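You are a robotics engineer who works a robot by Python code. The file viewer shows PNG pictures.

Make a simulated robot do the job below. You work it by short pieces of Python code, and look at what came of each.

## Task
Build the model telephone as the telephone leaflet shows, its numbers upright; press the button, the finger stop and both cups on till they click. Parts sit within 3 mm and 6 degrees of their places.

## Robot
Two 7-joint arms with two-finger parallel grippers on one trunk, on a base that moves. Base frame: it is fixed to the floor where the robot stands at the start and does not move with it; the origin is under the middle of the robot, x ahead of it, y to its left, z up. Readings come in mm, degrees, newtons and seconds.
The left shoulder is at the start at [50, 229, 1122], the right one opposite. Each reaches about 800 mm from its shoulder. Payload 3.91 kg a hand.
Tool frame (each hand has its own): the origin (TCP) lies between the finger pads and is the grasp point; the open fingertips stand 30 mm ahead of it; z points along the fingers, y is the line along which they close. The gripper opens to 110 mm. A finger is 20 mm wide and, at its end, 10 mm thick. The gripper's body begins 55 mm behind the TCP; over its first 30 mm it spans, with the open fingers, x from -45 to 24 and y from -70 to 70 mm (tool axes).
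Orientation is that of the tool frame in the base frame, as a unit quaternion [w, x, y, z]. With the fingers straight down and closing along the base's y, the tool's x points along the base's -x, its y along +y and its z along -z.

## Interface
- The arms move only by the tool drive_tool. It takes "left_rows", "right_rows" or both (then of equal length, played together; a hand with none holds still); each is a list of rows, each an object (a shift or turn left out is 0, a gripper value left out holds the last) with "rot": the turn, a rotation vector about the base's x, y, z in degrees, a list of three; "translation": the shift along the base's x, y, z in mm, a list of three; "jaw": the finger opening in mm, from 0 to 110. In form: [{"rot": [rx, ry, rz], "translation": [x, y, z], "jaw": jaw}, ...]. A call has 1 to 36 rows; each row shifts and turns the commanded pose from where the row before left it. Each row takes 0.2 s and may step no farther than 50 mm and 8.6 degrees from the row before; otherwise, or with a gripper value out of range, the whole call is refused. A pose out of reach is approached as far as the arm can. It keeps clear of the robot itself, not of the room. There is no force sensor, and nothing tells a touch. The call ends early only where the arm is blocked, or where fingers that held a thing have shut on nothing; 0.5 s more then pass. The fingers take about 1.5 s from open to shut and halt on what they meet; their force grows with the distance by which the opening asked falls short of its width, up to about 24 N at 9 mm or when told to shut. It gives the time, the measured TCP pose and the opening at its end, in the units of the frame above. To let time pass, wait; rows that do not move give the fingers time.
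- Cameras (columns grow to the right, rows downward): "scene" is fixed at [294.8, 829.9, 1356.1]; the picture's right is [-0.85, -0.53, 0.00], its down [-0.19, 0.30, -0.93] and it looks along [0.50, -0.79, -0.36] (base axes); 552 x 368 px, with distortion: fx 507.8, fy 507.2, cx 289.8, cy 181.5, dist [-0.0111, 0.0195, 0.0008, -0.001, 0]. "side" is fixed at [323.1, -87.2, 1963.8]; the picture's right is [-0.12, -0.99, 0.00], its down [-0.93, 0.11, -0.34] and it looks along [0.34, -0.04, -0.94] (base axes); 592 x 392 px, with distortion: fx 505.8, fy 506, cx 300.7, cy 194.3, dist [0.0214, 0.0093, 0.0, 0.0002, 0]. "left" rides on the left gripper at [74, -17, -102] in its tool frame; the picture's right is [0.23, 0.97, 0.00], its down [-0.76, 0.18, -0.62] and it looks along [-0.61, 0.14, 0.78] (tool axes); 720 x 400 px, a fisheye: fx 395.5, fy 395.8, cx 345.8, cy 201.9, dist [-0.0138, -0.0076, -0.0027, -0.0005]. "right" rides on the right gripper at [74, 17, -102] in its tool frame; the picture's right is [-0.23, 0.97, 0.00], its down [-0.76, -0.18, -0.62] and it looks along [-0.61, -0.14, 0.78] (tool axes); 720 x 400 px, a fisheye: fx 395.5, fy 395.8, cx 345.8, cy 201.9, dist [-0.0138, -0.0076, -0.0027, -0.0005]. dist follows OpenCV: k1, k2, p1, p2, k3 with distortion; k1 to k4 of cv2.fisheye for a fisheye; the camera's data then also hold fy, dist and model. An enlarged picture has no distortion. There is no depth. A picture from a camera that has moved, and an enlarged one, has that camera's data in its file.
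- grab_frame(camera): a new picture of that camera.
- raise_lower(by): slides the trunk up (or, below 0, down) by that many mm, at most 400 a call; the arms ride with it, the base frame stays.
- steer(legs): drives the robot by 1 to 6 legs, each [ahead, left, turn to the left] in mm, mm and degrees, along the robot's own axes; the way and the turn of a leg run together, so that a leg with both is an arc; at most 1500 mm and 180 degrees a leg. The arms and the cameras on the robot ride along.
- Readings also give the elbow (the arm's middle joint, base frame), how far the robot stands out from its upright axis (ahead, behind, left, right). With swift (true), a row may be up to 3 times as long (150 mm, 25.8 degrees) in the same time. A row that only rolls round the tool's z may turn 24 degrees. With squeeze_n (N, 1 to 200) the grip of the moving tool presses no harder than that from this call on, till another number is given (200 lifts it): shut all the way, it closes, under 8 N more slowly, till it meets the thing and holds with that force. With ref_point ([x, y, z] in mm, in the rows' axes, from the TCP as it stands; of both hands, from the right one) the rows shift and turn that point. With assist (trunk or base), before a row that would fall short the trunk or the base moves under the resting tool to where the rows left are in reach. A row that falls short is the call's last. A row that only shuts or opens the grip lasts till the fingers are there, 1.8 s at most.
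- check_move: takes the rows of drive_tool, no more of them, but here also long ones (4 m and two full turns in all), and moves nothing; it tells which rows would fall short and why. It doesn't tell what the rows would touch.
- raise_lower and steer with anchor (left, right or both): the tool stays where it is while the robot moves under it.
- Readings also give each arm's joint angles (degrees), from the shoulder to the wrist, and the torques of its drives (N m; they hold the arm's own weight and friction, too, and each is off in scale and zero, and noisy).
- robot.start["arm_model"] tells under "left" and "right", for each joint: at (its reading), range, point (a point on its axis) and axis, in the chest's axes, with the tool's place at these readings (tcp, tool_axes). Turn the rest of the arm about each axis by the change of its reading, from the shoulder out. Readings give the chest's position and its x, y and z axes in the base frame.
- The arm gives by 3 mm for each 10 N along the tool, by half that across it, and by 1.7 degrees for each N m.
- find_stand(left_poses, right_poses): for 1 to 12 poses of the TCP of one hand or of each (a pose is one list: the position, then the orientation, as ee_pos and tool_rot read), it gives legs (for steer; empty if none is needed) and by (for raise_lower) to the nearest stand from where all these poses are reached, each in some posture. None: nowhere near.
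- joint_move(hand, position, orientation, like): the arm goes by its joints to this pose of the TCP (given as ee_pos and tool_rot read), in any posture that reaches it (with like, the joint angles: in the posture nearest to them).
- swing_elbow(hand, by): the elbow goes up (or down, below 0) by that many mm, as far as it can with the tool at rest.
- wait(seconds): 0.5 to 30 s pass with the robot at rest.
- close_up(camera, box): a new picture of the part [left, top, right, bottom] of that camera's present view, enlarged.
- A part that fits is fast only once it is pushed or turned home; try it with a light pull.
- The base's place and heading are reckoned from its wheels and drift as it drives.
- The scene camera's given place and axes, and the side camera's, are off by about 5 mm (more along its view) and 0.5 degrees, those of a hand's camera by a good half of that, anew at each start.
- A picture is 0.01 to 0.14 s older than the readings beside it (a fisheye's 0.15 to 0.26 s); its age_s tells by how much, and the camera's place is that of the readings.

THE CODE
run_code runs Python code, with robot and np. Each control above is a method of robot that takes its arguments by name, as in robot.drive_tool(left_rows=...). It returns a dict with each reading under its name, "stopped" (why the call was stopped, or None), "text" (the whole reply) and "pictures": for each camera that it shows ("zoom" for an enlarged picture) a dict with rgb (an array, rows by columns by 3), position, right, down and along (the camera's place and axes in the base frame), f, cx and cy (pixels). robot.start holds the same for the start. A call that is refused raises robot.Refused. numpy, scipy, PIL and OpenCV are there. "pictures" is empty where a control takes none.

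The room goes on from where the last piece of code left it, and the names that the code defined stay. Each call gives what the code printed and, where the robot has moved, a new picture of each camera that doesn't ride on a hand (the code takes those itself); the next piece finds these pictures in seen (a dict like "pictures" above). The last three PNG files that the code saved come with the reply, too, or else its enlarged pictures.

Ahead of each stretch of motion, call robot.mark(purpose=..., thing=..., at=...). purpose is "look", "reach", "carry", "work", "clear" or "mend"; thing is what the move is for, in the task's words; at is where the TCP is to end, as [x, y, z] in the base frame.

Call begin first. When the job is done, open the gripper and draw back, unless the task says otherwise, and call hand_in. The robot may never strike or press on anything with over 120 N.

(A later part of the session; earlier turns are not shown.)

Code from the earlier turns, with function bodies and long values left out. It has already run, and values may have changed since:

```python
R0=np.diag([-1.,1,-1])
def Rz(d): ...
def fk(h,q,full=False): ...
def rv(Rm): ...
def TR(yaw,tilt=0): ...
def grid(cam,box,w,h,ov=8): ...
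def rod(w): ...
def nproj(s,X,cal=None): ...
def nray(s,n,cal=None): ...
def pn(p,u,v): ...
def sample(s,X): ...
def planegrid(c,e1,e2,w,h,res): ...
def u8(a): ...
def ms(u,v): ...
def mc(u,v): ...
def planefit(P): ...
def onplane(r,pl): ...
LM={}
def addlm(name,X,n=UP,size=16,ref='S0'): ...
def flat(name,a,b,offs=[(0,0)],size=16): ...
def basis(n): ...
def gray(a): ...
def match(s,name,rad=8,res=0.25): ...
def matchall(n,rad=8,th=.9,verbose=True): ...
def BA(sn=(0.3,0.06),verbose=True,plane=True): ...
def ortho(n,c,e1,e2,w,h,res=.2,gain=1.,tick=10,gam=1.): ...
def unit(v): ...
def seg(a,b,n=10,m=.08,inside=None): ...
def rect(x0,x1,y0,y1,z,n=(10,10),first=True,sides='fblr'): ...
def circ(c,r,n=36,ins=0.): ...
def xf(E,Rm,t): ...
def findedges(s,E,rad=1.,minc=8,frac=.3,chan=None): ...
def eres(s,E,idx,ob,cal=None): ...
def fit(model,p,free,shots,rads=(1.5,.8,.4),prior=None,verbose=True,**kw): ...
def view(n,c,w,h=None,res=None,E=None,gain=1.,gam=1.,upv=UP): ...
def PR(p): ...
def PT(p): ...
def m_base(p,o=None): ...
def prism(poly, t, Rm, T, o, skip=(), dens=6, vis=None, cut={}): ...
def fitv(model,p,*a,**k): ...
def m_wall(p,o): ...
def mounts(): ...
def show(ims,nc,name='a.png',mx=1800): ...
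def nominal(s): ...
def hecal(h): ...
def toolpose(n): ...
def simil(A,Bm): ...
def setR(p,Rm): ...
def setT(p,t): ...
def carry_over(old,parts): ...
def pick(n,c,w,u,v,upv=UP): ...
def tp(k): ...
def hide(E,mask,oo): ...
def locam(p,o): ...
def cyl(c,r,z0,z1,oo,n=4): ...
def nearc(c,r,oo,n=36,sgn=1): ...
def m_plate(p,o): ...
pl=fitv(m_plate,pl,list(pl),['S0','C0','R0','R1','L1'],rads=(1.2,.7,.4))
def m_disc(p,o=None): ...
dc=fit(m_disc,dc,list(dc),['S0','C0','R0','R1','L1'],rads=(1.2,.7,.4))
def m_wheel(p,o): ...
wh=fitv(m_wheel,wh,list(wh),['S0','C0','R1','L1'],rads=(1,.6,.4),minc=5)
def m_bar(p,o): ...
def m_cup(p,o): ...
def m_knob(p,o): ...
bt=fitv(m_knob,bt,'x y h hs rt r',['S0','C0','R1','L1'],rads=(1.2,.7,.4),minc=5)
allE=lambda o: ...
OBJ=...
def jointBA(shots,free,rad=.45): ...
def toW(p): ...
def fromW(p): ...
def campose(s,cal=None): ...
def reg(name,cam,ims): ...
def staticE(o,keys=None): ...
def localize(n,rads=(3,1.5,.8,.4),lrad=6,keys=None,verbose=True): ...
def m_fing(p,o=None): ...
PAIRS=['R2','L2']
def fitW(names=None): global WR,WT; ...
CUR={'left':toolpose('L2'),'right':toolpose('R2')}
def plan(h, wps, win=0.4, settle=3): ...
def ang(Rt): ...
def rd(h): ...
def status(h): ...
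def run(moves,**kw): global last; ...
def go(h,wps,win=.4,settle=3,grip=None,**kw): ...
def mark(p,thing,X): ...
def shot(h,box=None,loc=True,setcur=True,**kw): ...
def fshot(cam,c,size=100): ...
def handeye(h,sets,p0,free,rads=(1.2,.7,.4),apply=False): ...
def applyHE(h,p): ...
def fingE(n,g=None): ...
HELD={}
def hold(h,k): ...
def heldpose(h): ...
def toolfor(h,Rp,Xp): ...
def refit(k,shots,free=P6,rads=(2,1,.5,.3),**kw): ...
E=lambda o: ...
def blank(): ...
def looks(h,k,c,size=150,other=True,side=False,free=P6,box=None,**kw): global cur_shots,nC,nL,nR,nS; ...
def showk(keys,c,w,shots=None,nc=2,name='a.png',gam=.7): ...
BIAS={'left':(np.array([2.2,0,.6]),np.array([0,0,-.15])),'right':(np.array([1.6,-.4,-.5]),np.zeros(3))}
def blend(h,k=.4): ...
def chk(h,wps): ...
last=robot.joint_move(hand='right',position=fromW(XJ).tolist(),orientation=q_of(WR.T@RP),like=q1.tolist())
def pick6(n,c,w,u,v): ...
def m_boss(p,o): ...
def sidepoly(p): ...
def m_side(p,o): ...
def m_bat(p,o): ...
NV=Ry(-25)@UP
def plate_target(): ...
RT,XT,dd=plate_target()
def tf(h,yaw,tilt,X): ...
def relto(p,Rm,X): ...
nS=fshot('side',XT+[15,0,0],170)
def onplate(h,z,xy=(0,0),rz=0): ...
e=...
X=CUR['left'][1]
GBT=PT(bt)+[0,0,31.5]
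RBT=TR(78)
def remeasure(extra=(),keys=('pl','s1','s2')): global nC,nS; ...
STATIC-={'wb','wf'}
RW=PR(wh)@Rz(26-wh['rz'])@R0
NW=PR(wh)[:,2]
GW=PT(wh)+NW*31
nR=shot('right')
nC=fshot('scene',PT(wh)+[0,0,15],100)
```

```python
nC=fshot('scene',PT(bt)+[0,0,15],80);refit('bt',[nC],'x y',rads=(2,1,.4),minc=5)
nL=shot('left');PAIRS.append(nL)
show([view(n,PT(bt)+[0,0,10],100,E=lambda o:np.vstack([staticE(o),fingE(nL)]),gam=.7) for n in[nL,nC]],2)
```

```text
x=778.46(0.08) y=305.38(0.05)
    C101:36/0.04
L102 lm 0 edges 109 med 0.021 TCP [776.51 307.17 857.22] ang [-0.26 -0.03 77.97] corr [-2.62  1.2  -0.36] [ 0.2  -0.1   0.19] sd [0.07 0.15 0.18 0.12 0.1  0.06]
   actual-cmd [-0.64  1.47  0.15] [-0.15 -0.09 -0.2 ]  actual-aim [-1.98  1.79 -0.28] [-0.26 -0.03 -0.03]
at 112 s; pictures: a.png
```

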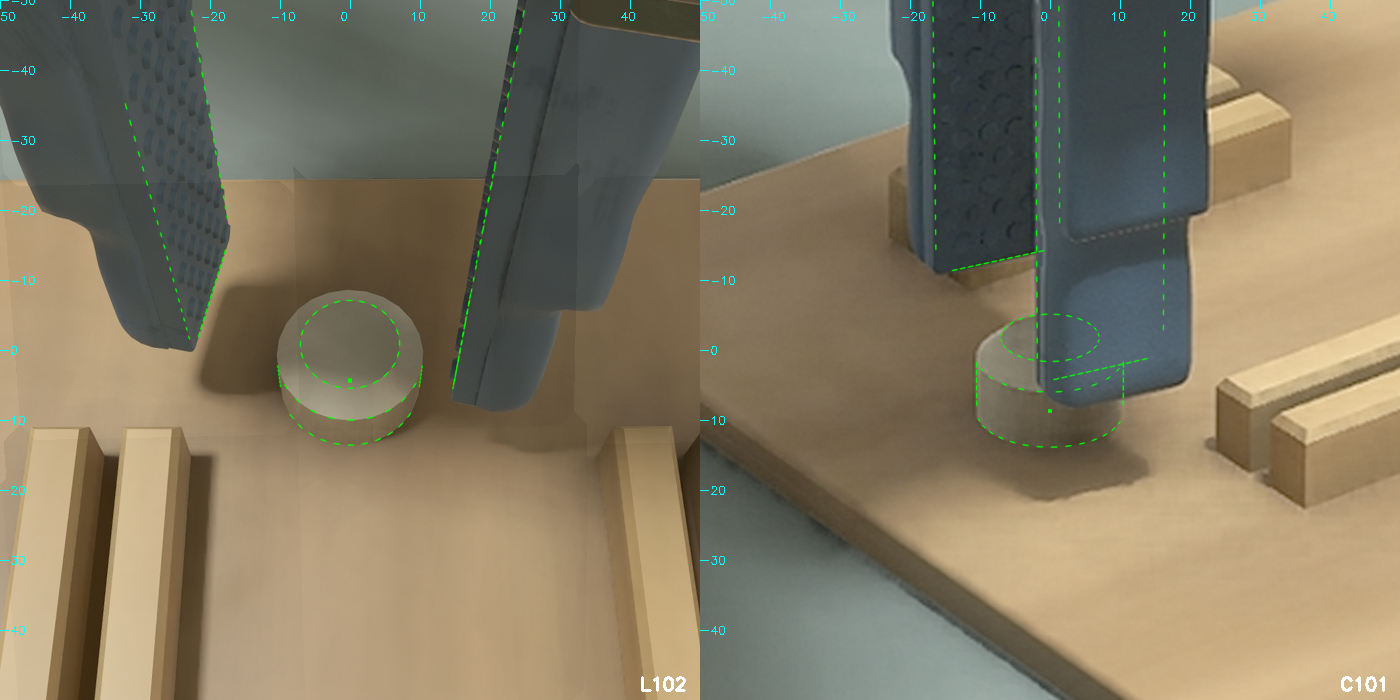

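```python
GBT=PT(bt)+[0,0,31.8]
mark('reach','button',GBT);blend('left',.1)
go('left',[dict(X=GBT+[0,0,9],R=RBT,v=25),dict(X=GBT,v=30)],grip=0,settle=2)
nL=shot('left',[230,0,480,220]);hold('left','bt');print(HELD['left'][2])
WAIT_L=np.array([740,190,975.])
mark('carry','button',WAIT_L)
go('left',[dict(X=GBT+[0,0,50],v=100),dict(X=WAIT_L,R=TR(85,5),v=180)],settle=0)
mark('reach','finger wheel',GW);BIAS['right']=(np.array([.5,-.5,.5]),np.array([.1,0,.25]));blend('right',.3)
go('right',[dict(X=GW,R=RW,v=35)],grip=0,settle=2)
nR=shot('right',[200,0,520,220]);hold('right','wh');print(HELD['right'][2])
X=CUR['right'][1];mark('carry','finger wheel',onplate('right',7)['X']);blend('right',.3)
go('right',[dict(X=X+NW*40,v=90),dict(tf('right',15,20,[610,-130,925]),v=160),dict(onplate('right',72),v=150),dict(onplate('right',30.5),v=70)])
looks('right','wh',PT(pl)+20*NV,size=120,other=False,side=True,minc=5);PAIRS.append(cur_shots[0]);e=relto(wh,PR(pl),PT(pl))
showk(['pl','wh'],PT(pl)+20*NV,130,nc=3)
```

```text
left t 114.4 stopped None read [780.03 304.32 840.62] read-cmd [ 1.16  0.27 -0.98] gap 19.9 q [81.8, 41.4, -93.8, 67.8, -91.9, 79.6, -75.3] tau [15.83, 1.22, 5.45, -0.05, 0.03, -0.05, 0.01] chest 1124.7
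L103 lm 0 edges 48 med 0.017 TCP [778.64 305.11 841.7 ] ang [ 0.01  0.55 79.01] corr [-2.9   0.95  0.12] [0.2  0.06 1.25] sd [0.16 0.23 0.32 0.34 0.39 0.8 ]
   actual-cmd [-0.23  1.06  0.1 ] [-0.12  0.46  0.81]  actual-aim [ 0.19 -0.27 -0.1 ] [0.01 0.55 1.01]
[-0.28 -0.07 31.7 ]
left t 116.6 stopped None read [740.78 188.14 974.85] read-cmd [ 0.56 -0.8  -0.05] gap 19.9 q [95.5, 38.7, -90.6, 89.6, -89.7, 89.4, -45.2] tau [14.98, -0.21, 6.51, -0.71, 0.05, -0.12, -0.07] chest 1120.0
right t 118.7 stopped None read [ 663.23 -282.96  848.65] read-cmd [-0.39  0.18 -0.48] gap 22.4 q [96.4, 52.1, -114.1, 103.2, -95.2, 77.4, -154.2] tau [10.2, -0.07, 4.3, -1.25, -0.1, 0.22, -0.09] chest 1120.0
R104 lm 0 edges 178 med 0.057 TCP [ 664.94 -283.61  849.03] ang [-7.93  0.9  26.21] corr [ 1.39 -0.72 -0.54] [0.26 0.16 0.2 ] sd [0.05 0.08 0.09 0.13 0.11 0.07]
   actual-cmd [ 1.33 -0.47 -0.1 ] [0.35 0.14 0.36]  actual-aim [ 0.93  0.25 -0.58] [0.16 0.16 0.19]
[ 0.96  0.02 30.48]
right t 122.8 stopped None read [605.69 -28.37 922.98] read-cmd [ 0.09 -1.14 -0.03] gap 22.4 q [99.0, 20.9, -104.0, 122.8, -113.5, 81.7, -43.4] tau [10.08, 0.95, 4.49, -1.3, -0.34, 0.16, -0.08] chest 1120.9
R105 lm 5 edges 491 med 0.038 TCP [605.9  -28.21 923.31] ang [  0.55 -24.95 -30.81] corr [-0.79 -1.19  1.06] [-0.06 -0.06  0.06] sd [0.02 0.02 0.03 0.01 0.01 0.01]
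   actual-cmd [ 0.31 -0.98  0.31] [ 0.25 -0.02  0.22]  actual-aim [-0.77 -0.5   0.23] [ 0.23  0.18 -0.16]
pred {'x': 618.02, 'y': -27.43, 'z': 895.34, 'rx': 0.34, 'ry': -24.89, 'rz': 0.29}
x=617.95(0.03) y=-27.42(0.02) z=895.41(0.02) rx=0.72(0.06) ry=-25.03(0.06) rz=0.47(0.08)
    R105:163/0.04 C106:161/0.04 S107:74/0.11
rel [-0.73 -0.4  31.13] [ 0.48  0.04 -0.23]
at 123 s; pictures: scene, side, a.png
```

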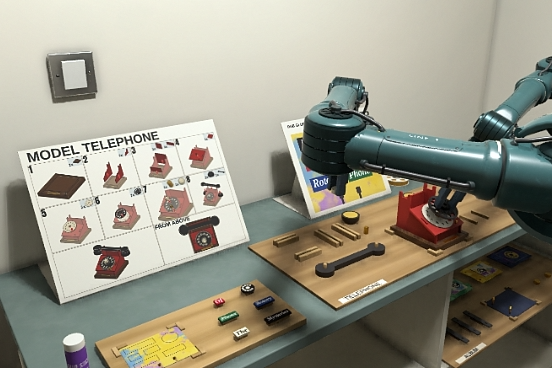

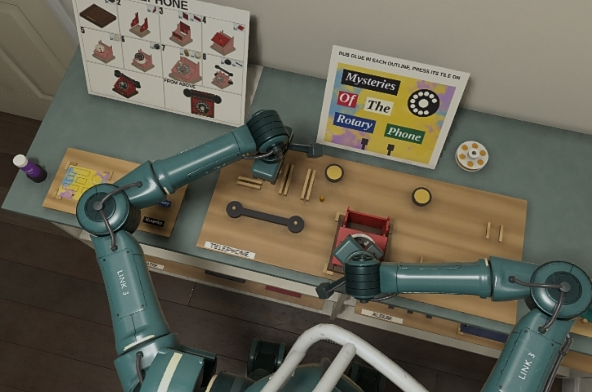

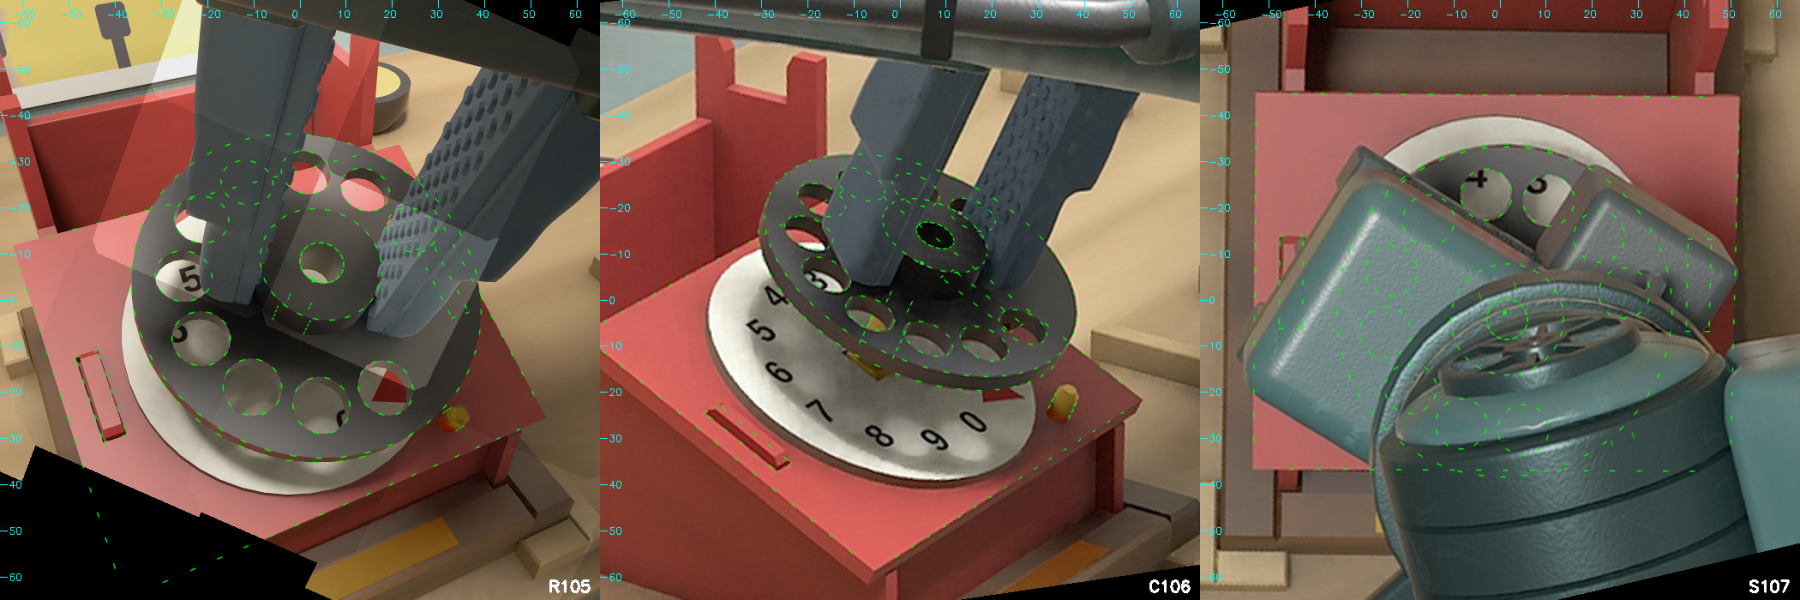

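```python
hold('right','wh');blend('right',.2)
go('right',[dict(onplate('right',27),v=12),dict(onplate('right',21),v=18)],win=.2)
looks('right','wh',PT(pl)+12*NV,size=120,other=False,minc=5);e=relto(wh,PR(pl),PT(pl));hold('right','wh')
if np.linalg.norm(e[:2])<1.0:
    blend('right',.2)
    go('right',[dict(onplate('right',19),T=.3),dict(onplate('right',6.6),v=16)],win=.2)
    looks('right','wh',PT(pl)+8*NV,size=120,other=False,side=True,minc=5);refit('pl',cur_shots[1:],rads=(1,.5,.3));e=relto(wh,PR(pl),PT(pl))
showk(['pl','wh'],PT(pl)+8*NV,130,nc=3)
```

```text
right t 124.5 stopped None read [611.02 -25.5  913.78] read-cmd [ 0.54  1.13 -0.32] gap 22.4 q [98.1, 19.9, -105.0, 121.3, -114.6, 81.5, -43.7] tau [10.08, 0.98, 4.38, -1.24, -0.39, 0.17, -0.07] chest 1120.9
R108 lm 3 edges 471 med 0.038 TCP [610.4  -26.43 913.82] ang [ -0.14 -25.04 -30.79] corr [-0.21 -0.57 -0.97] [-0.03  0.04  0.15] sd [0.02 0.02 0.03 0.01 0.01 0.01]
   actual-cmd [-0.08  0.2  -0.27] [ 0.05 -0.06  0.23]  actual-aim [-0.43  1.08 -0.62] [-0.17 -0.04  0.  ]
pred {'x': 622.5, 'y': -25.98, 'z': 885.93, 'rx': 0.02, 'ry': -25.11, 'rz': 0.48}
x=622.56(0.03) y=-25.99(0.03) z=885.89(0.03) rx=-0.00(0.07) ry=-25.11(0.06) rz=0.46(0.09)
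    R108:164/0.04 C109:161/0.03
rel [-0.58  0.99 20.56] [-0.18 -0.04  0.06]
at 125 s; pictures: scene, side, a.png
```

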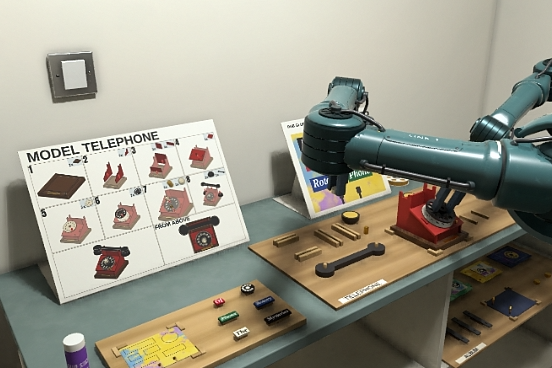

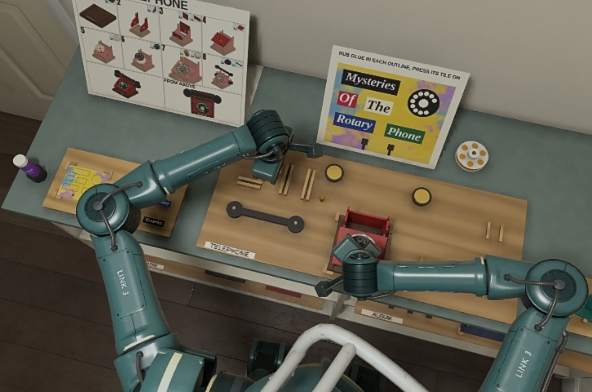

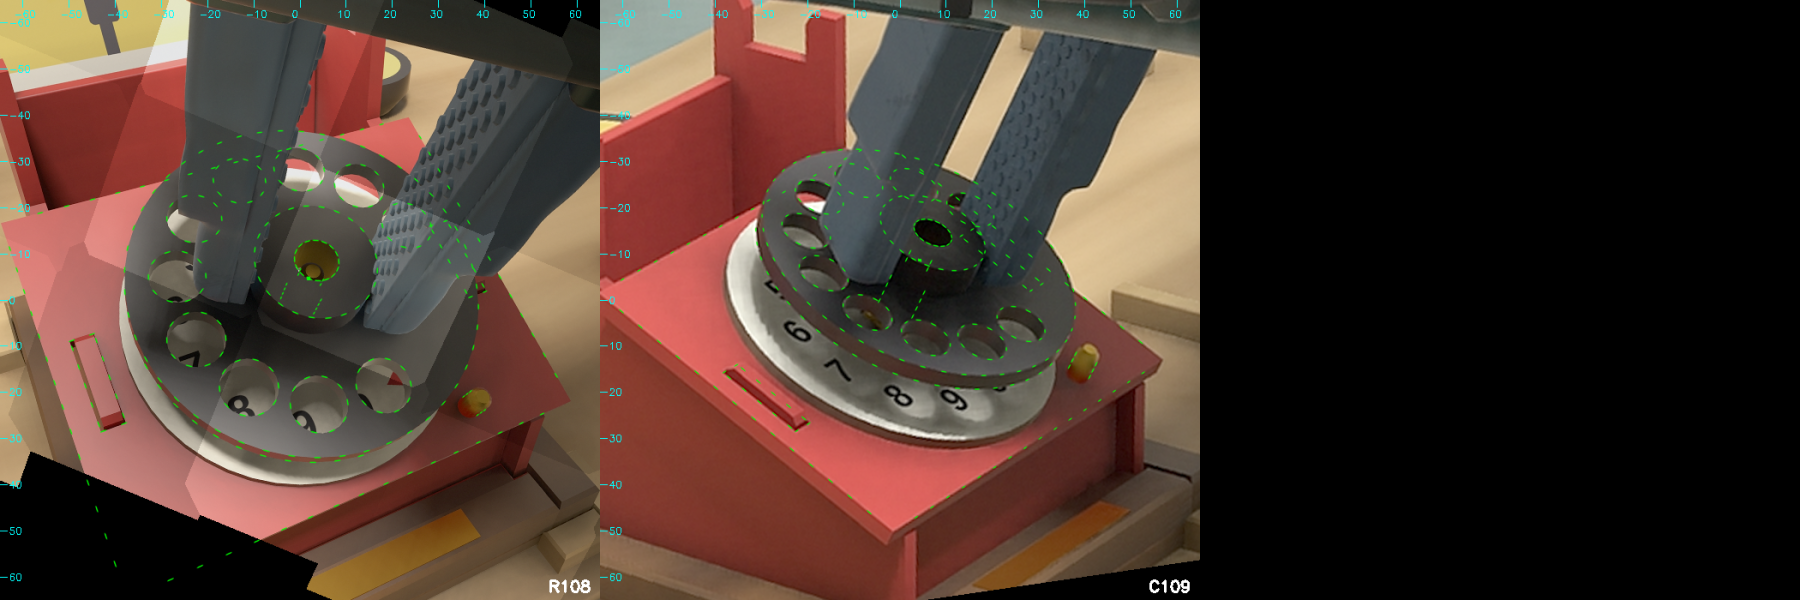

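```python
go('right',[dict(onplate('right',19.8,(0,.3)),T=.3),dict(onplate('right',16,(0,.3)),v=10)],win=.2)
looks('right','wh',PT(pl)+12*NV,size=120,other=False,minc=5);e=relto(wh,PR(pl),PT(pl));hold('right','wh')
if e[2]<17.3:
    blend('right',.3)
    go('right',[dict(onplate('right',6.5),v=16)],win=.2)
    looks('right','wh',PT(pl)+8*NV,size=120,other=False,side=True,minc=5);refit('pl',cur_shots[1:],rads=(1,.5,.3));e=relto(wh,PR(pl),PT(pl))
showk(['pl','wh'],PT(pl)+8*NV,130,nc=3)
```

```text
right t 126.2 stopped None read [612.43 -27.54 909.88] read-cmd [-0.54 -0.14 -0.34] gap 22.4 q [97.8, 20.0, -105.4, 120.9, -115.1, 81.1, -44.0] tau [10.1, 0.1, 4.62, -0.99, -0.35, 0.15, -0.08] chest 1120.9
R110 lm 3 edges 466 med 0.059 TCP [612.8  -27.3  910.64] ang [ -0.07 -25.08 -30.75] corr [-0.95  0.44 -0.06] [ 0.08 -0.04  0.03] sd [0.02 0.02 0.04 0.01 0.01 0.01]
   actual-cmd [-0.17  0.11  0.42] [-0.09 -0.14  0.26]  actual-aim [-0.08 -0.1   0.69] [-0.14 -0.09  0.03]
pred {'x': 624.98, 'y': -26.82, 'z': 882.72, 'rx': 0.06, 'ry': -25.16, 'rz': 0.5}
x=625.13(0.04) y=-26.83(0.03) z=882.61(0.03) rx=-0.19(0.09) ry=-25.00(0.08) rz=0.26(0.09)
    R110:161/0.05 C111:159/0.06
rel [ 0.36  0.13 16.5 ] [-0.34  0.08 -0.06]
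right t 127.9 stopped None read [615.22 -27.56 900.58] read-cmd [-1.43 -0.05 -0.39] gap 22.4 q [96.8, 20.0, -106.3, 120.2, -116.5, 80.3, -44.2] tau [10.17, 1.07, 4.18, -1.32, -0.34, 0.15, -0.07] chest 1120.9
R112 lm 2 edges 455 med 0.039 TCP [616.16 -27.59 901.76] ang [ -0.18 -24.99 -30.85] corr [-0.39 -0.39 -0.35] [-0.04  0.03  0.07] sd [0.02 0.02 0.03 0.01 0.01 0.01]
   actual-cmd [-0.49 -0.08  0.79] [-0.38  0.06 -0.04]  actual-aim [-0.53 -0.    0.35] [-0.35  0.16 -0.29]
pred {'x': 628.45, 'y': -27.17, 'z': 873.72, 'rx': -0.29, 'ry': -24.91, 'rz': 0.15}
x=628.23(0.03) y=-27.17(0.02) z=873.85(0.03) rx=-0.01(0.08) ry=-25.15(0.08) rz=0.36(0.08)
    R112:162/0.04 C113:148/0.06 S114:69/0.14
x=631.70(0.04) y=-27.08(0.04) z=867.37(0.04) rx=0.21(0.04) ry=-25.05(0.06) rz=0.47(0.05)
    C113:74/0.02 S114:52/0.09
rel [-0.4  -0.06  7.34] [-0.2  -0.1  -0.02]
at 128 s; pictures: scene, side, a.png
```

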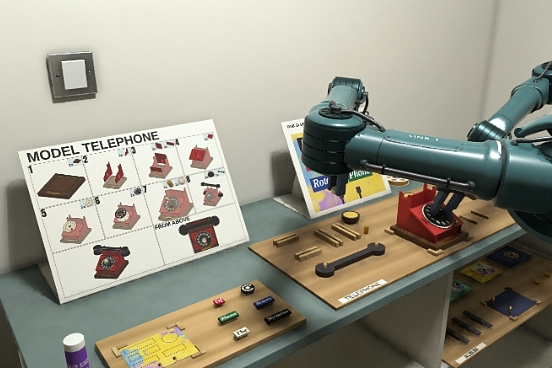

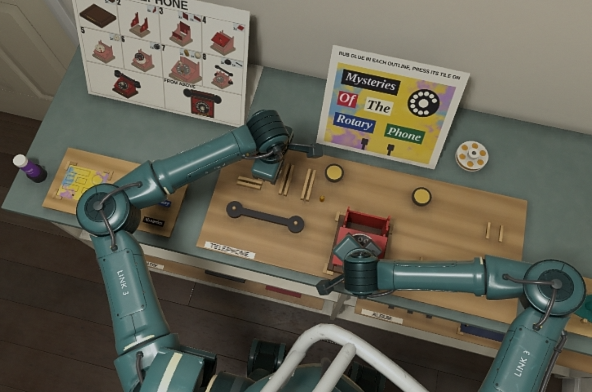

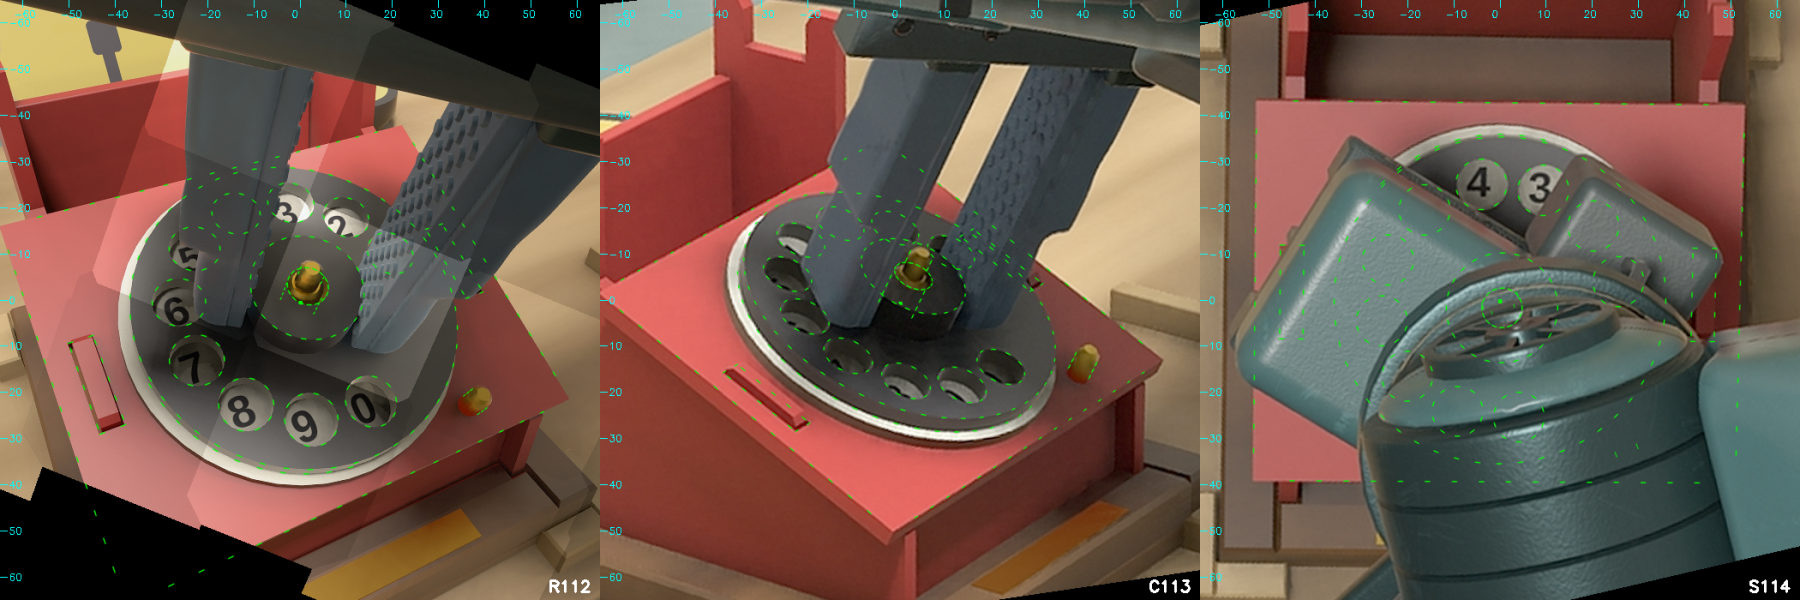

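```python
X=CUR['right'][1];WAIT_R=np.array([645,-280,990.])
mark('clear','finger wheel',WAIT_R)
go('right',[],grip=38,settle=0);blend('right')
go('right',[dict(X=X+55*NV,v=110),dict(X=[605,-140,975],R=TR(-5,14),v=170),dict(X=WAIT_R,R=TR(26),v=170)])
remeasure(keys=('pl','s1','s2'));refit('wh',[nC,nS],rads=(1.5,.8,.3),minc=5);relto(wh,PR(pl),PT(pl));STATIC.add('wh');STATIC.discard('dc')
nR=shot('right',[180,0,720,250])
mark('carry','button',onplate('left',15.5)['X'])
def inhand_yaw(h,yaw):
    # a round part: choose the part's own turn so that the tool ends at this yaw
    k,Rr,t=HELD[h];z=Rr[:,2];Rw=(Rz(yaw)@R0).T;x=unit(Rw[:,0]-z*(Rw[:,0]@z));HELD[h]=(k,np.array([x,np.cross(z,x),z]).T,t)
inhand_yaw('left',100)
go('left',[dict(tf('left',-5,20,[620,70,935]),v=180),dict(onplate('left',65),v=150),dict(onplate('left',27.5),v=70)])
looks('left','bt',PT(pl)+25*NV,size=100,other=[440,30,720,230],free='x y z',minc=5,rads=(1.2,.6,.3));e=relto(bt,PR(pl),PT(pl))
showk(['pl','wh','bt'],PT(pl)+25*NV,70,nc=3)
```

```text
right t 128.8 stopped None read [615.26 -27.65 900.48] read-cmd [-1.4  -0.14 -0.49] gap 38.5 q [96.7, 20.3, -106.2, 120.3, -116.6, 80.0, -44.2] tau [10.49, 0.14, 4.3, -1.29, -0.32, 0.18, -0.09] chest 1120.9
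right t 132.1 stopped None read [ 644.34 -279.67  990.45] read-cmd [-0.76  0.08  1.13] gap 38.5 q [106.2, 60.6, -99.5, 108.8, -80.6, 92.0, -158.0] tau [9.23, -2.67, 4.6, -1.74, -0.1, 0.09, 0.0] chest 1120.8
x=631.61(0.03) y=-27.03(0.04) z=867.53(0.03) rx=0.18(0.04) ry=-25.10(0.06) rz=0.43(0.05)
    C115:83/0.02 S116:104/0.07
x=651.84(0.06) y=17.96(0.07) z=815.90(0.04) rx=0.09(0.06) ry=-0.01(0.05) rz=0.13(0.03)
    C115:85/0.02 S116:96/0.06
x=652.46(0.07) y=-72.48(0.09) z=815.90(0.05) rx=-0.17(0.08) ry=0.03(0.06) rz=0.10(0.06)
    C115:80/0.04 S116:101/0.06
x=649.99(0.02) y=-27.24(0.02) rz=-0.01(0.03)
    C115:67/0.04 S116:93/0.03
x=628.19(0.02) y=-27.25(0.02) z=873.65(0.02) rx=0.25(0.06) ry=-25.04(0.07) rz=0.24(0.07)
    C115:200/0.04 S116:159/0.04
rel [-0.5  -0.2   6.99] [ 0.06  0.06 -0.22]
R117 lm 1 edges 702 med 0.035 TCP [ 646.17 -279.28  990.78] ang [ 0.21  0.36 25.91] corr [ 1.28 -1.92  0.17] [0.02 0.1  0.08] sd [0.04 0.02 0.03 0.01 0.01 0.  ]
   actual-cmd [1.08 0.47 1.46] [0.11 0.27 0.06]  actual-aim [1.17 0.72 0.78] [ 0.21  0.36 -0.09]
left t 135.4 stopped None read [607.25 -29.38 920.68] read-cmd [ 0.28 -0.94 -0.48] gap 19.9 q [92.8, 10.1, -98.1, 113.4, -114.7, 88.0, 24.3] tau [13.04, 1.19, 6.13, -0.11, -0.39, 0.09, -0.02] chest 1120.9
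L118 lm 2 edges 400 med 0.033 TCP [606.84 -29.7  921.46] ang [  0.1  -24.9   99.21] corr [-0.24 -0.18 -0.1 ] [0.24 0.   0.24] sd [0.02 0.02 0.04 0.02 0.01 0.01]
   actual-cmd [-0.13 -1.26  0.3 ] [ 0.01  0.07 -0.42]  actual-aim [ 0.09 -2.32  0.2 ] [ 0.61 -0.31 -1.03]
R120 lm 0 edges 492 med 0.041 TCP [ 646.25 -279.13  990.58] ang [ 0.14  0.28 25.87] corr [ 1.38 -1.6   0.15] [-0.05  0.04  0.06] sd [0.04 0.04 0.07 0.01 0.02 0.01]
   actual-cmd [1.16 0.62 1.26] [0.03 0.18 0.02]  actual-aim [ 0.08  0.15 -0.2 ] [-0.08 -0.08 -0.04]
pred {'x': 620.2, 'y': -29.36, 'z': 892.71, 'rx': 0.3, 'ry': -25.42, 'rz': -0.71}
x=620.14(0.03) y=-29.55(0.03) z=893.12(0.03)
    L118:45/0.03 C119:47/0.05 R120:56/0.05
rel [ 0.45 -2.45 28.04] [ 0.11 -0.32 -1.19]
at 135 s; pictures: scene, side, a.png
```

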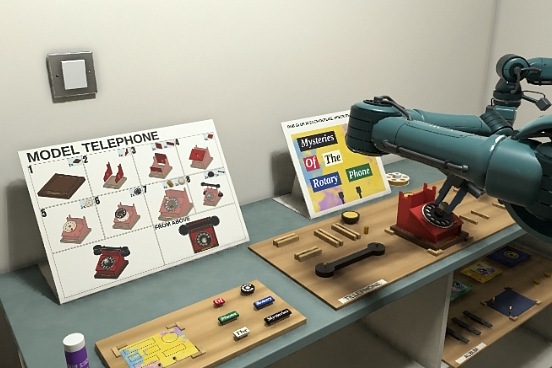

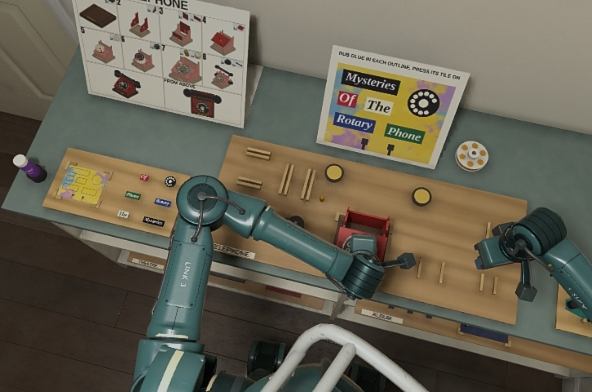

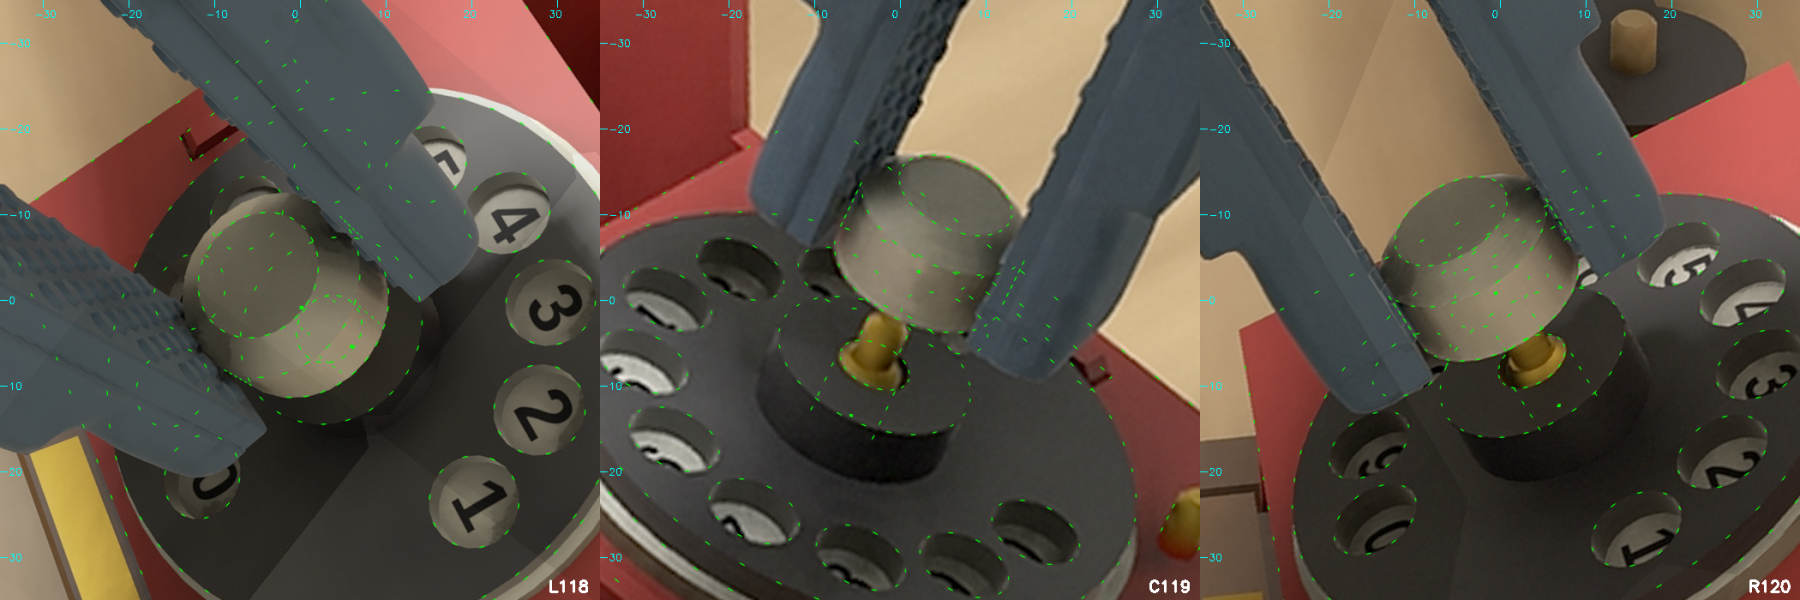

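```python
refit('bt',cur_shots,'x y z rx ry',minc=5,rads=(.4,.25),prior=dict(rx=.5,ry=.5))
hold('left','bt');inhand_yaw('left',99.3);BIAS['left']=(np.array([.2,-.7,.3]),np.array([0,0,-.2]));blend('left',.4)
def force(h,tau0):
    x,r,P,A=fk(h,last[h+'_joint angles'],True);J=np.cross(A,x+r@[0,0,30]-P)/1000;j=J@r[:,2];d=np.array(last[h+'_joint torques'])-tau0
    w=1/np.array([.6,.6,.25,.3,.06,.06,.05]);print('axial force from torques %.1f N'%((j*w)@(d*w)/((j*w)@(j*w))),'full',r.T@np.linalg.lstsq(J*w[:,None],d*w,rcond=None)[0])
def lookbt(k='bt',xy=(0,0),z=20):
    c=PT(pl)+PR(pl)@[xy[0],xy[1],0]
    looks('left',k,c+z*NV,size=110,other=[440,30,720,230],free='x y z',minc=5,rads=(1.5,.8,.3))
    nS=fshot('side',XT,120);refit('pl',cur_shots[1:]+[nS],rads=(1,.5,.3));c=PT(pl)+PR(pl)@[xy[0],xy[1],0]
    Rt,X=CUR['left'];print('in hand',Rt.T@(PT(OBJ[k][1])-X))
    return relto(OBJ[k][1],PR(pl),c)
go('left',[dict(onplate('left',23.2),v=10)],win=.2)
e=lookbt();tau0=np.array(last['left_joint torques'])
if np.linalg.norm(e[:2])<1.1:
    blend('left',.3)
    go('left',[dict(onplate('left',22.3),T=.3),dict(onplate('left',18.5),v=8)],win=.2)
    e=lookbt();force('left',tau0)
showk(['bt'],PT(pl)+20*NV,60,nc=3)
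```

```text
x=620.12(0.05) y=-29.56(0.06) z=893.11(0.05) rx=0.21(0.30) ry=-25.31(0.31)
    L118:45/0.03 C119:47/0.05 R120:56/0.05
left t 136.9 stopped None read [607.64 -27.31 915.38] read-cmd [-0.94 -1.13 -1.26] gap 19.9 q [92.3, 10.5, -98.7, 113.2, -115.4, 87.6, 24.5] tau [12.66, 0.02, 6.03, -0.28, -0.41, 0.08, 0.01] chest 1120.9
L121 lm 1 edges 393 med 0.031 TCP [609.43 -26.57 916.28] ang [  0.35 -24.9   99.79] corr [-0.32  0.24  1.09] [ 0.2  -0.07  0.24] sd [0.02 0.02 0.04 0.02 0.01 0.01]
   actual-cmd [ 0.85 -0.39 -0.36] [ 0.25 -0.16 -0.23]  actual-aim [ 0.85  0.64 -0.66] [ 0.24 -0.2   0.1 ]
R123 lm 0 edges 478 med 0.044 TCP [ 646.28 -279.08  990.61] ang [ 0.13  0.28 25.87] corr [ 1.41 -1.55  0.07] [-0.05  0.04  0.06] sd [0.05 0.04 0.07 0.01 0.02 0.01]
   actual-cmd [1.19 0.67 1.28] [0.03 0.18 0.02]  actual-aim [ 0.11  0.2  -0.17] [-0.08 -0.09 -0.04]
pred {'x': 622.72, 'y': -26.31, 'z': 887.93, 'rx': 0.47, 'ry': -25.3, 'rz': 0.54}
x=622.68(0.03) y=-26.31(0.03) z=887.93(0.03)
    L121:49/0.04 C122:48/0.04 R123:58/0.05
x=631.64(0.02) y=-27.02(0.03) z=867.56(0.02) rx=0.22(0.03) ry=-25.01(0.06) rz=0.44(0.04)
    C122:72/0.02 R123:68/0.03 S124:57/0.07
in hand [-0.07 -0.09 31.3 ]
rel [ 0.5   0.78 22.24] [ 0.23 -0.29 -0.01]
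left t 138.6 stopped None read [609.87 -26.69 911.18] read-cmd [-0.15  0.05 -1.73] gap 19.9 q [91.9, 10.6, -98.8, 112.9, -115.7, 87.0, 24.3] tau [12.84, 0.56, 6.0, -0.06, -0.41, 0.04, 0.01] chest 1120.9
L125 lm 1 edges 390 med 0.035 TCP [610.29 -27.38 912.87] ang [  0.03 -24.56  99.78] corr [ 0.83 -0.71  0.43] [0.36 0.04 0.23] sd [0.02 0.02 0.05 0.02 0.01 0.01]
   actual-cmd [ 0.27 -0.64 -0.03] [ 0.06 -0.06 -0.14]  actual-aim [-0.39 -0.16  0.13] [-0.11  0.05  0.08]
R127 lm 0 edges 467 med 0.048 TCP [ 646.45 -279.11  990.31] ang [ 0.17  0.31 25.88] corr [ 1.58 -1.59 -0.23] [-0.02  0.07  0.07] sd [0.05 0.04 0.08 0.01 0.02 0.01]
   actual-cmd [1.36 0.64 0.98] [0.06 0.22 0.03]  actual-aim [ 0.28  0.17 -0.47] [-0.05 -0.05 -0.03]
pred {'x': 623.4, 'y': -27.28, 'z': 884.44, 'rx': 0.14, 'ry': -24.96, 'rz': 0.53}
x=623.39(0.03) y=-27.20(0.03) z=884.38(0.04)
    L125:48/0.03 C126:49/0.07 R127:57/0.04
x=631.66(0.02) y=-26.92(0.03) z=867.51(0.02) rx=0.23(0.03) ry=-25.01(0.06) rz=0.44(0.04)
    C126:69/0.03 R127:72/0.03 S128:57/0.08
in hand [-0.16 -0.11 31.36]
rel [-0.37 -0.21 18.79] [-0.07  0.05  0.12]
axial force from torques -0.1 N full [ 0.11  0.08 -0.01]
at 139 s; pictures: scene, side, a.png
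```

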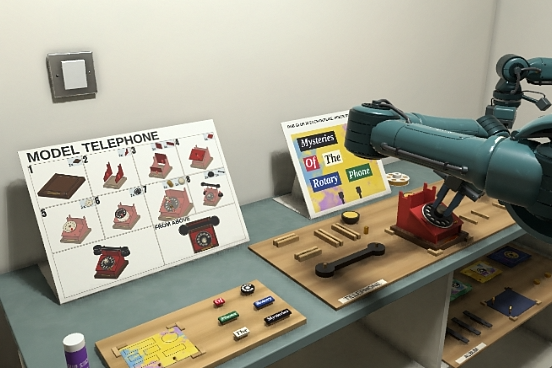

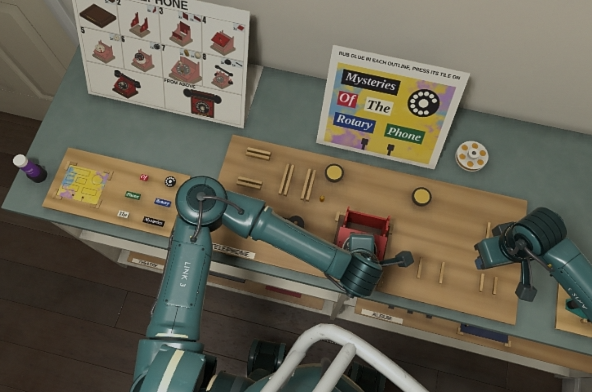

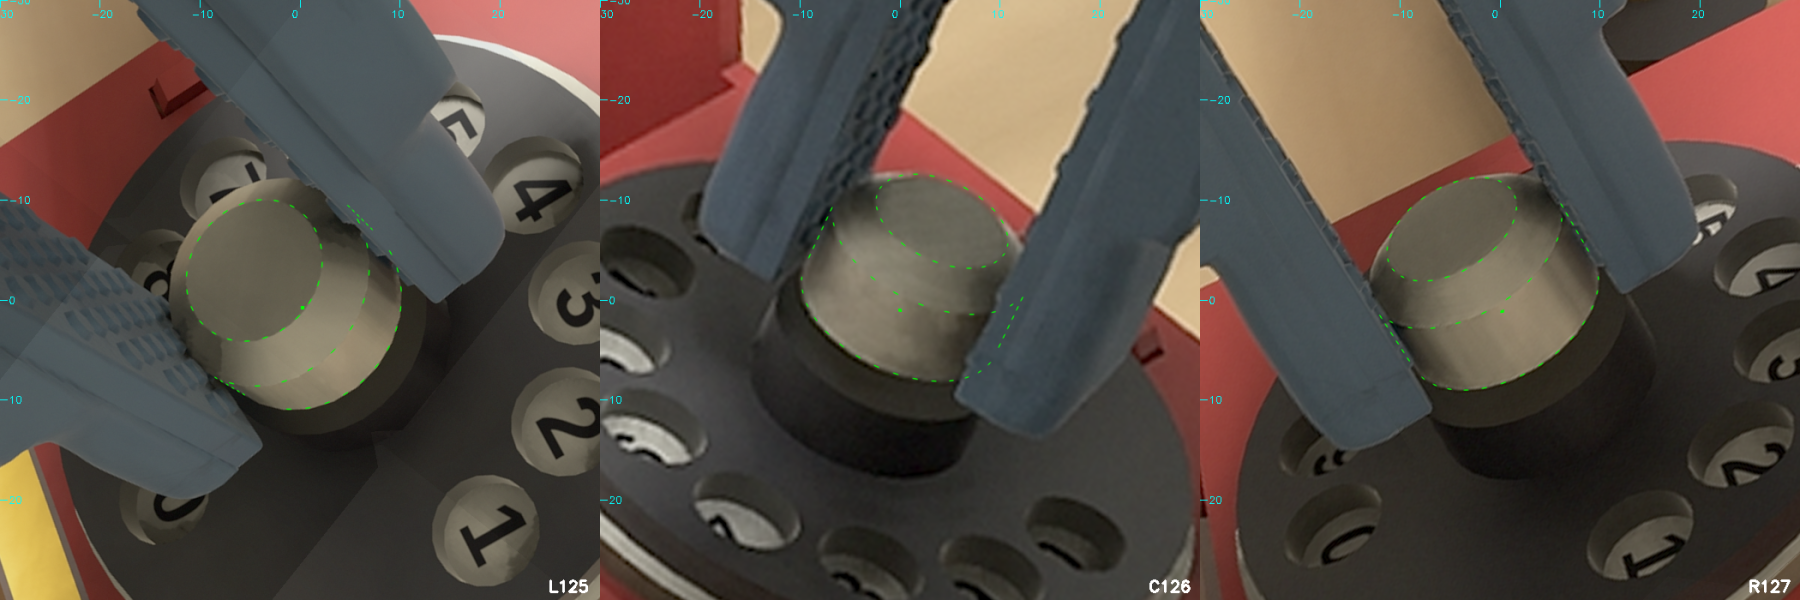

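```python
tau0=(tau0+np.array(last['left_joint torques']))/2
mark('work','button',onplate('left',15.5)['X'])
go('left',[dict(onplate('left',11.3,(-.15,-.1)),v=8)],win=.2);AIM=CUR['left']
e=lookbt();force('left',tau0);print('give',NV@(CUR['left'][1]-AIM[1]))
showk(['bt'],PT(pl)+20*NV,60,nc=3)
```

```text
left t 140.5 stopped None read [612.86 -28.66 908.88] read-cmd [-0.49 -2.1   2.73] gap 19.9 q [91.5, 10.6, -99.1, 112.4, -116.3, 86.6, 24.1] tau [10.16, 1.06, 4.01, -1.03, -0.27, -0.2, 0.02] chest 1121.3
L129 lm 1 edges 403 med 0.094 TCP [611.5  -26.88 910.63] ang [ -0.54 -24.86  99.5 ] corr [-1.29  1.62  0.31] [-0.1  -0.06  0.08] sd [0.03 0.03 0.07 0.03 0.02 0.01]
   actual-cmd [-1.85 -0.32  4.48] [-0.51 -0.31 -0.32]  actual-aim [-2.11  0.32  4.52] [-0.57 -0.25 -0.18]
R131 lm 0 edges 475 med 0.089 TCP [ 644.35 -278.46  992.  ] ang [-0.02 -0.05 25.83] corr [-1.04 -0.    0.92] [-0.21 -0.25  0.05] sd [0.06 0.07 0.11 0.01 0.03 0.01]
   actual-cmd [-0.75  1.29  2.67] [-0.13 -0.14 -0.02]  actual-aim [-1.82  0.82  1.21] [-0.24 -0.41 -0.08]
pred {'x': 624.76, 'y': -27.06, 'z': 882.26, 'rx': -0.43, 'ry': -25.26, 'rz': 0.25}
x=624.78(0.04) y=-27.05(0.04) z=882.20(0.05)
    L129:49/0.05 C130:49/0.09 R131:58/0.22
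x=631.72(0.02) y=-27.20(0.03) z=867.73(0.02) rx=0.13(0.04) ry=-25.07(0.06) rz=0.26(0.04)
    C130:71/0.02 R131:74/0.04 S132:18/0.14
in hand [-0.08 -0.12 31.37]
rel [-0.15  0.19 16.05] [-0.51 -0.19  0.22]
axial force from torques 7.6 N full [0.82 1.02 8.17]
give 4.98662022245205
at 141 s; pictures: scene, side, a.png
```

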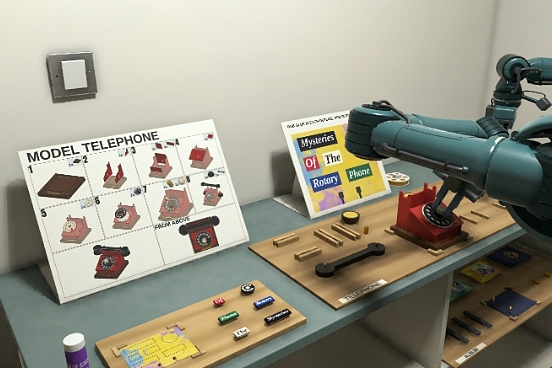

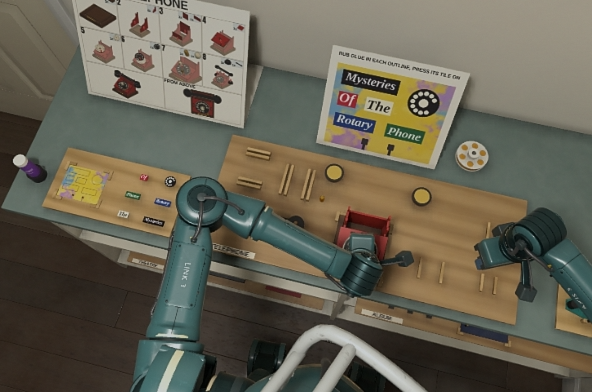

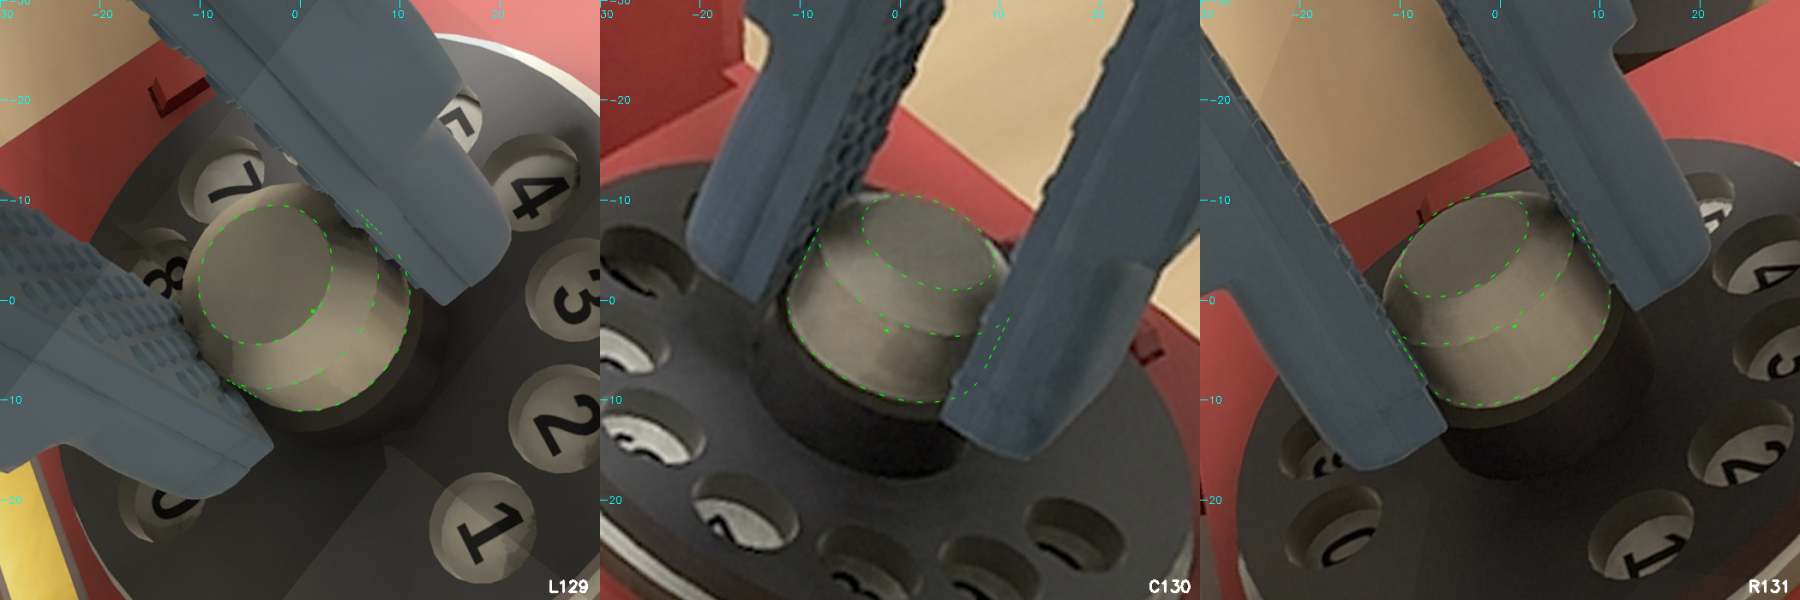

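```python
def m_sh(p,o): return xf(np.vstack([nearc([0,0,p['h']],p['r'],locam(p,o),32),nearc([0,0,p['h']],2.5,locam(p,o),32),circ([0,0,22],1.5,16)]),PR(p),PT(p))
q=fitv(m_sh,dict(x=631.7,y=-27.08,z=867.45,rx=.2,ry=-25.05,rz=.47,h=15.8,r=3.1),'x y z h r',['R112','C113'],rads=(.5,.3,.2))
show([view('R112',PT(q)+18*NV,18,E=lambda o:m_sh(q,o))],1,'b.png')
go('left',[dict(X=CUR['left'][1]-5.5*NV,v=8)],win=.2);AIM=(AIM[0],AIM[1]-5.5*NV)
e=lookbt();force('left',tau0);print('give',NV@(CUR['left'][1]-AIM[1]))
showk(['bt'],PT(pl)+20*NV,60,nc=3)
```

```text
x=631.78(0.11) y=-26.85(0.08) z=867.59(0.11) h=15.74(0.11) r=2.96(0.07)
    R112:42/0.01 C113:30/0.09
left t 142.2 stopped None read [613.45 -27.69 907.28] read-cmd [-2.22 -1.13  6.12] gap 19.9 q [91.3, 10.5, -99.4, 112.0, -116.7, 86.2, 23.8] tau [8.24, 2.22, 1.78, -2.26, -0.42, -0.31, -0.06] chest 1122.2
L133 lm 1 edges 369 med 0.113 TCP [612.11 -26.63 908.73] ang [ -1.36 -25.45  99.41] corr [-1.21  0.87  1.28] [-0.86 -0.47  0.15] sd [0.03 0.03 0.07 0.04 0.02 0.01]
   actual-cmd [-3.56 -0.07  7.57] [-1.28 -0.91 -0.39]  actual-aim [-1.71  0.26  3.09] [-0.77 -0.59 -0.07]
R135 lm 0 edges 405 med 0.108 TCP [ 642.31 -278.02  993.3 ] ang [-0.11 -0.32 25.76] corr [-1.18  0.86  1.67] [-0.25 -0.63  0.06] sd [0.08 0.08 0.13 0.02 0.03 0.01]
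   actual-cmd [-2.79  1.73  3.97] [-0.21 -0.42 -0.09]  actual-aim [-3.86  1.26  2.51] [-0.32 -0.68 -0.15]
pred {'x': 625.67, 'y': -27.2, 'z': 880.52, 'rx': -1.24, 'ry': -25.85, 'rz': 0.16}
x=624.89(0.04) y=-26.73(0.05) z=881.67(0.06)
    L133:49/0.03 C134:20/0.10 R135:56/0.15
x=631.80(0.03) y=-27.29(0.05) z=867.84(0.03) rx=-0.05(0.05) ry=-25.34(0.10) rz=-0.01(0.06)
    C134:68/0.10 R135:73/0.03 S136:13/0.17
in hand [-0.54 -0.   29.92]
rel [-0.32  0.55 15.45] [-1.08 -0.51  0.68]
axial force from torques 16.0 N full [ 1.53  0.6  17.26]
give 8.513680422921594
at 142 s; pictures: scene, side, b.png, a.png
```

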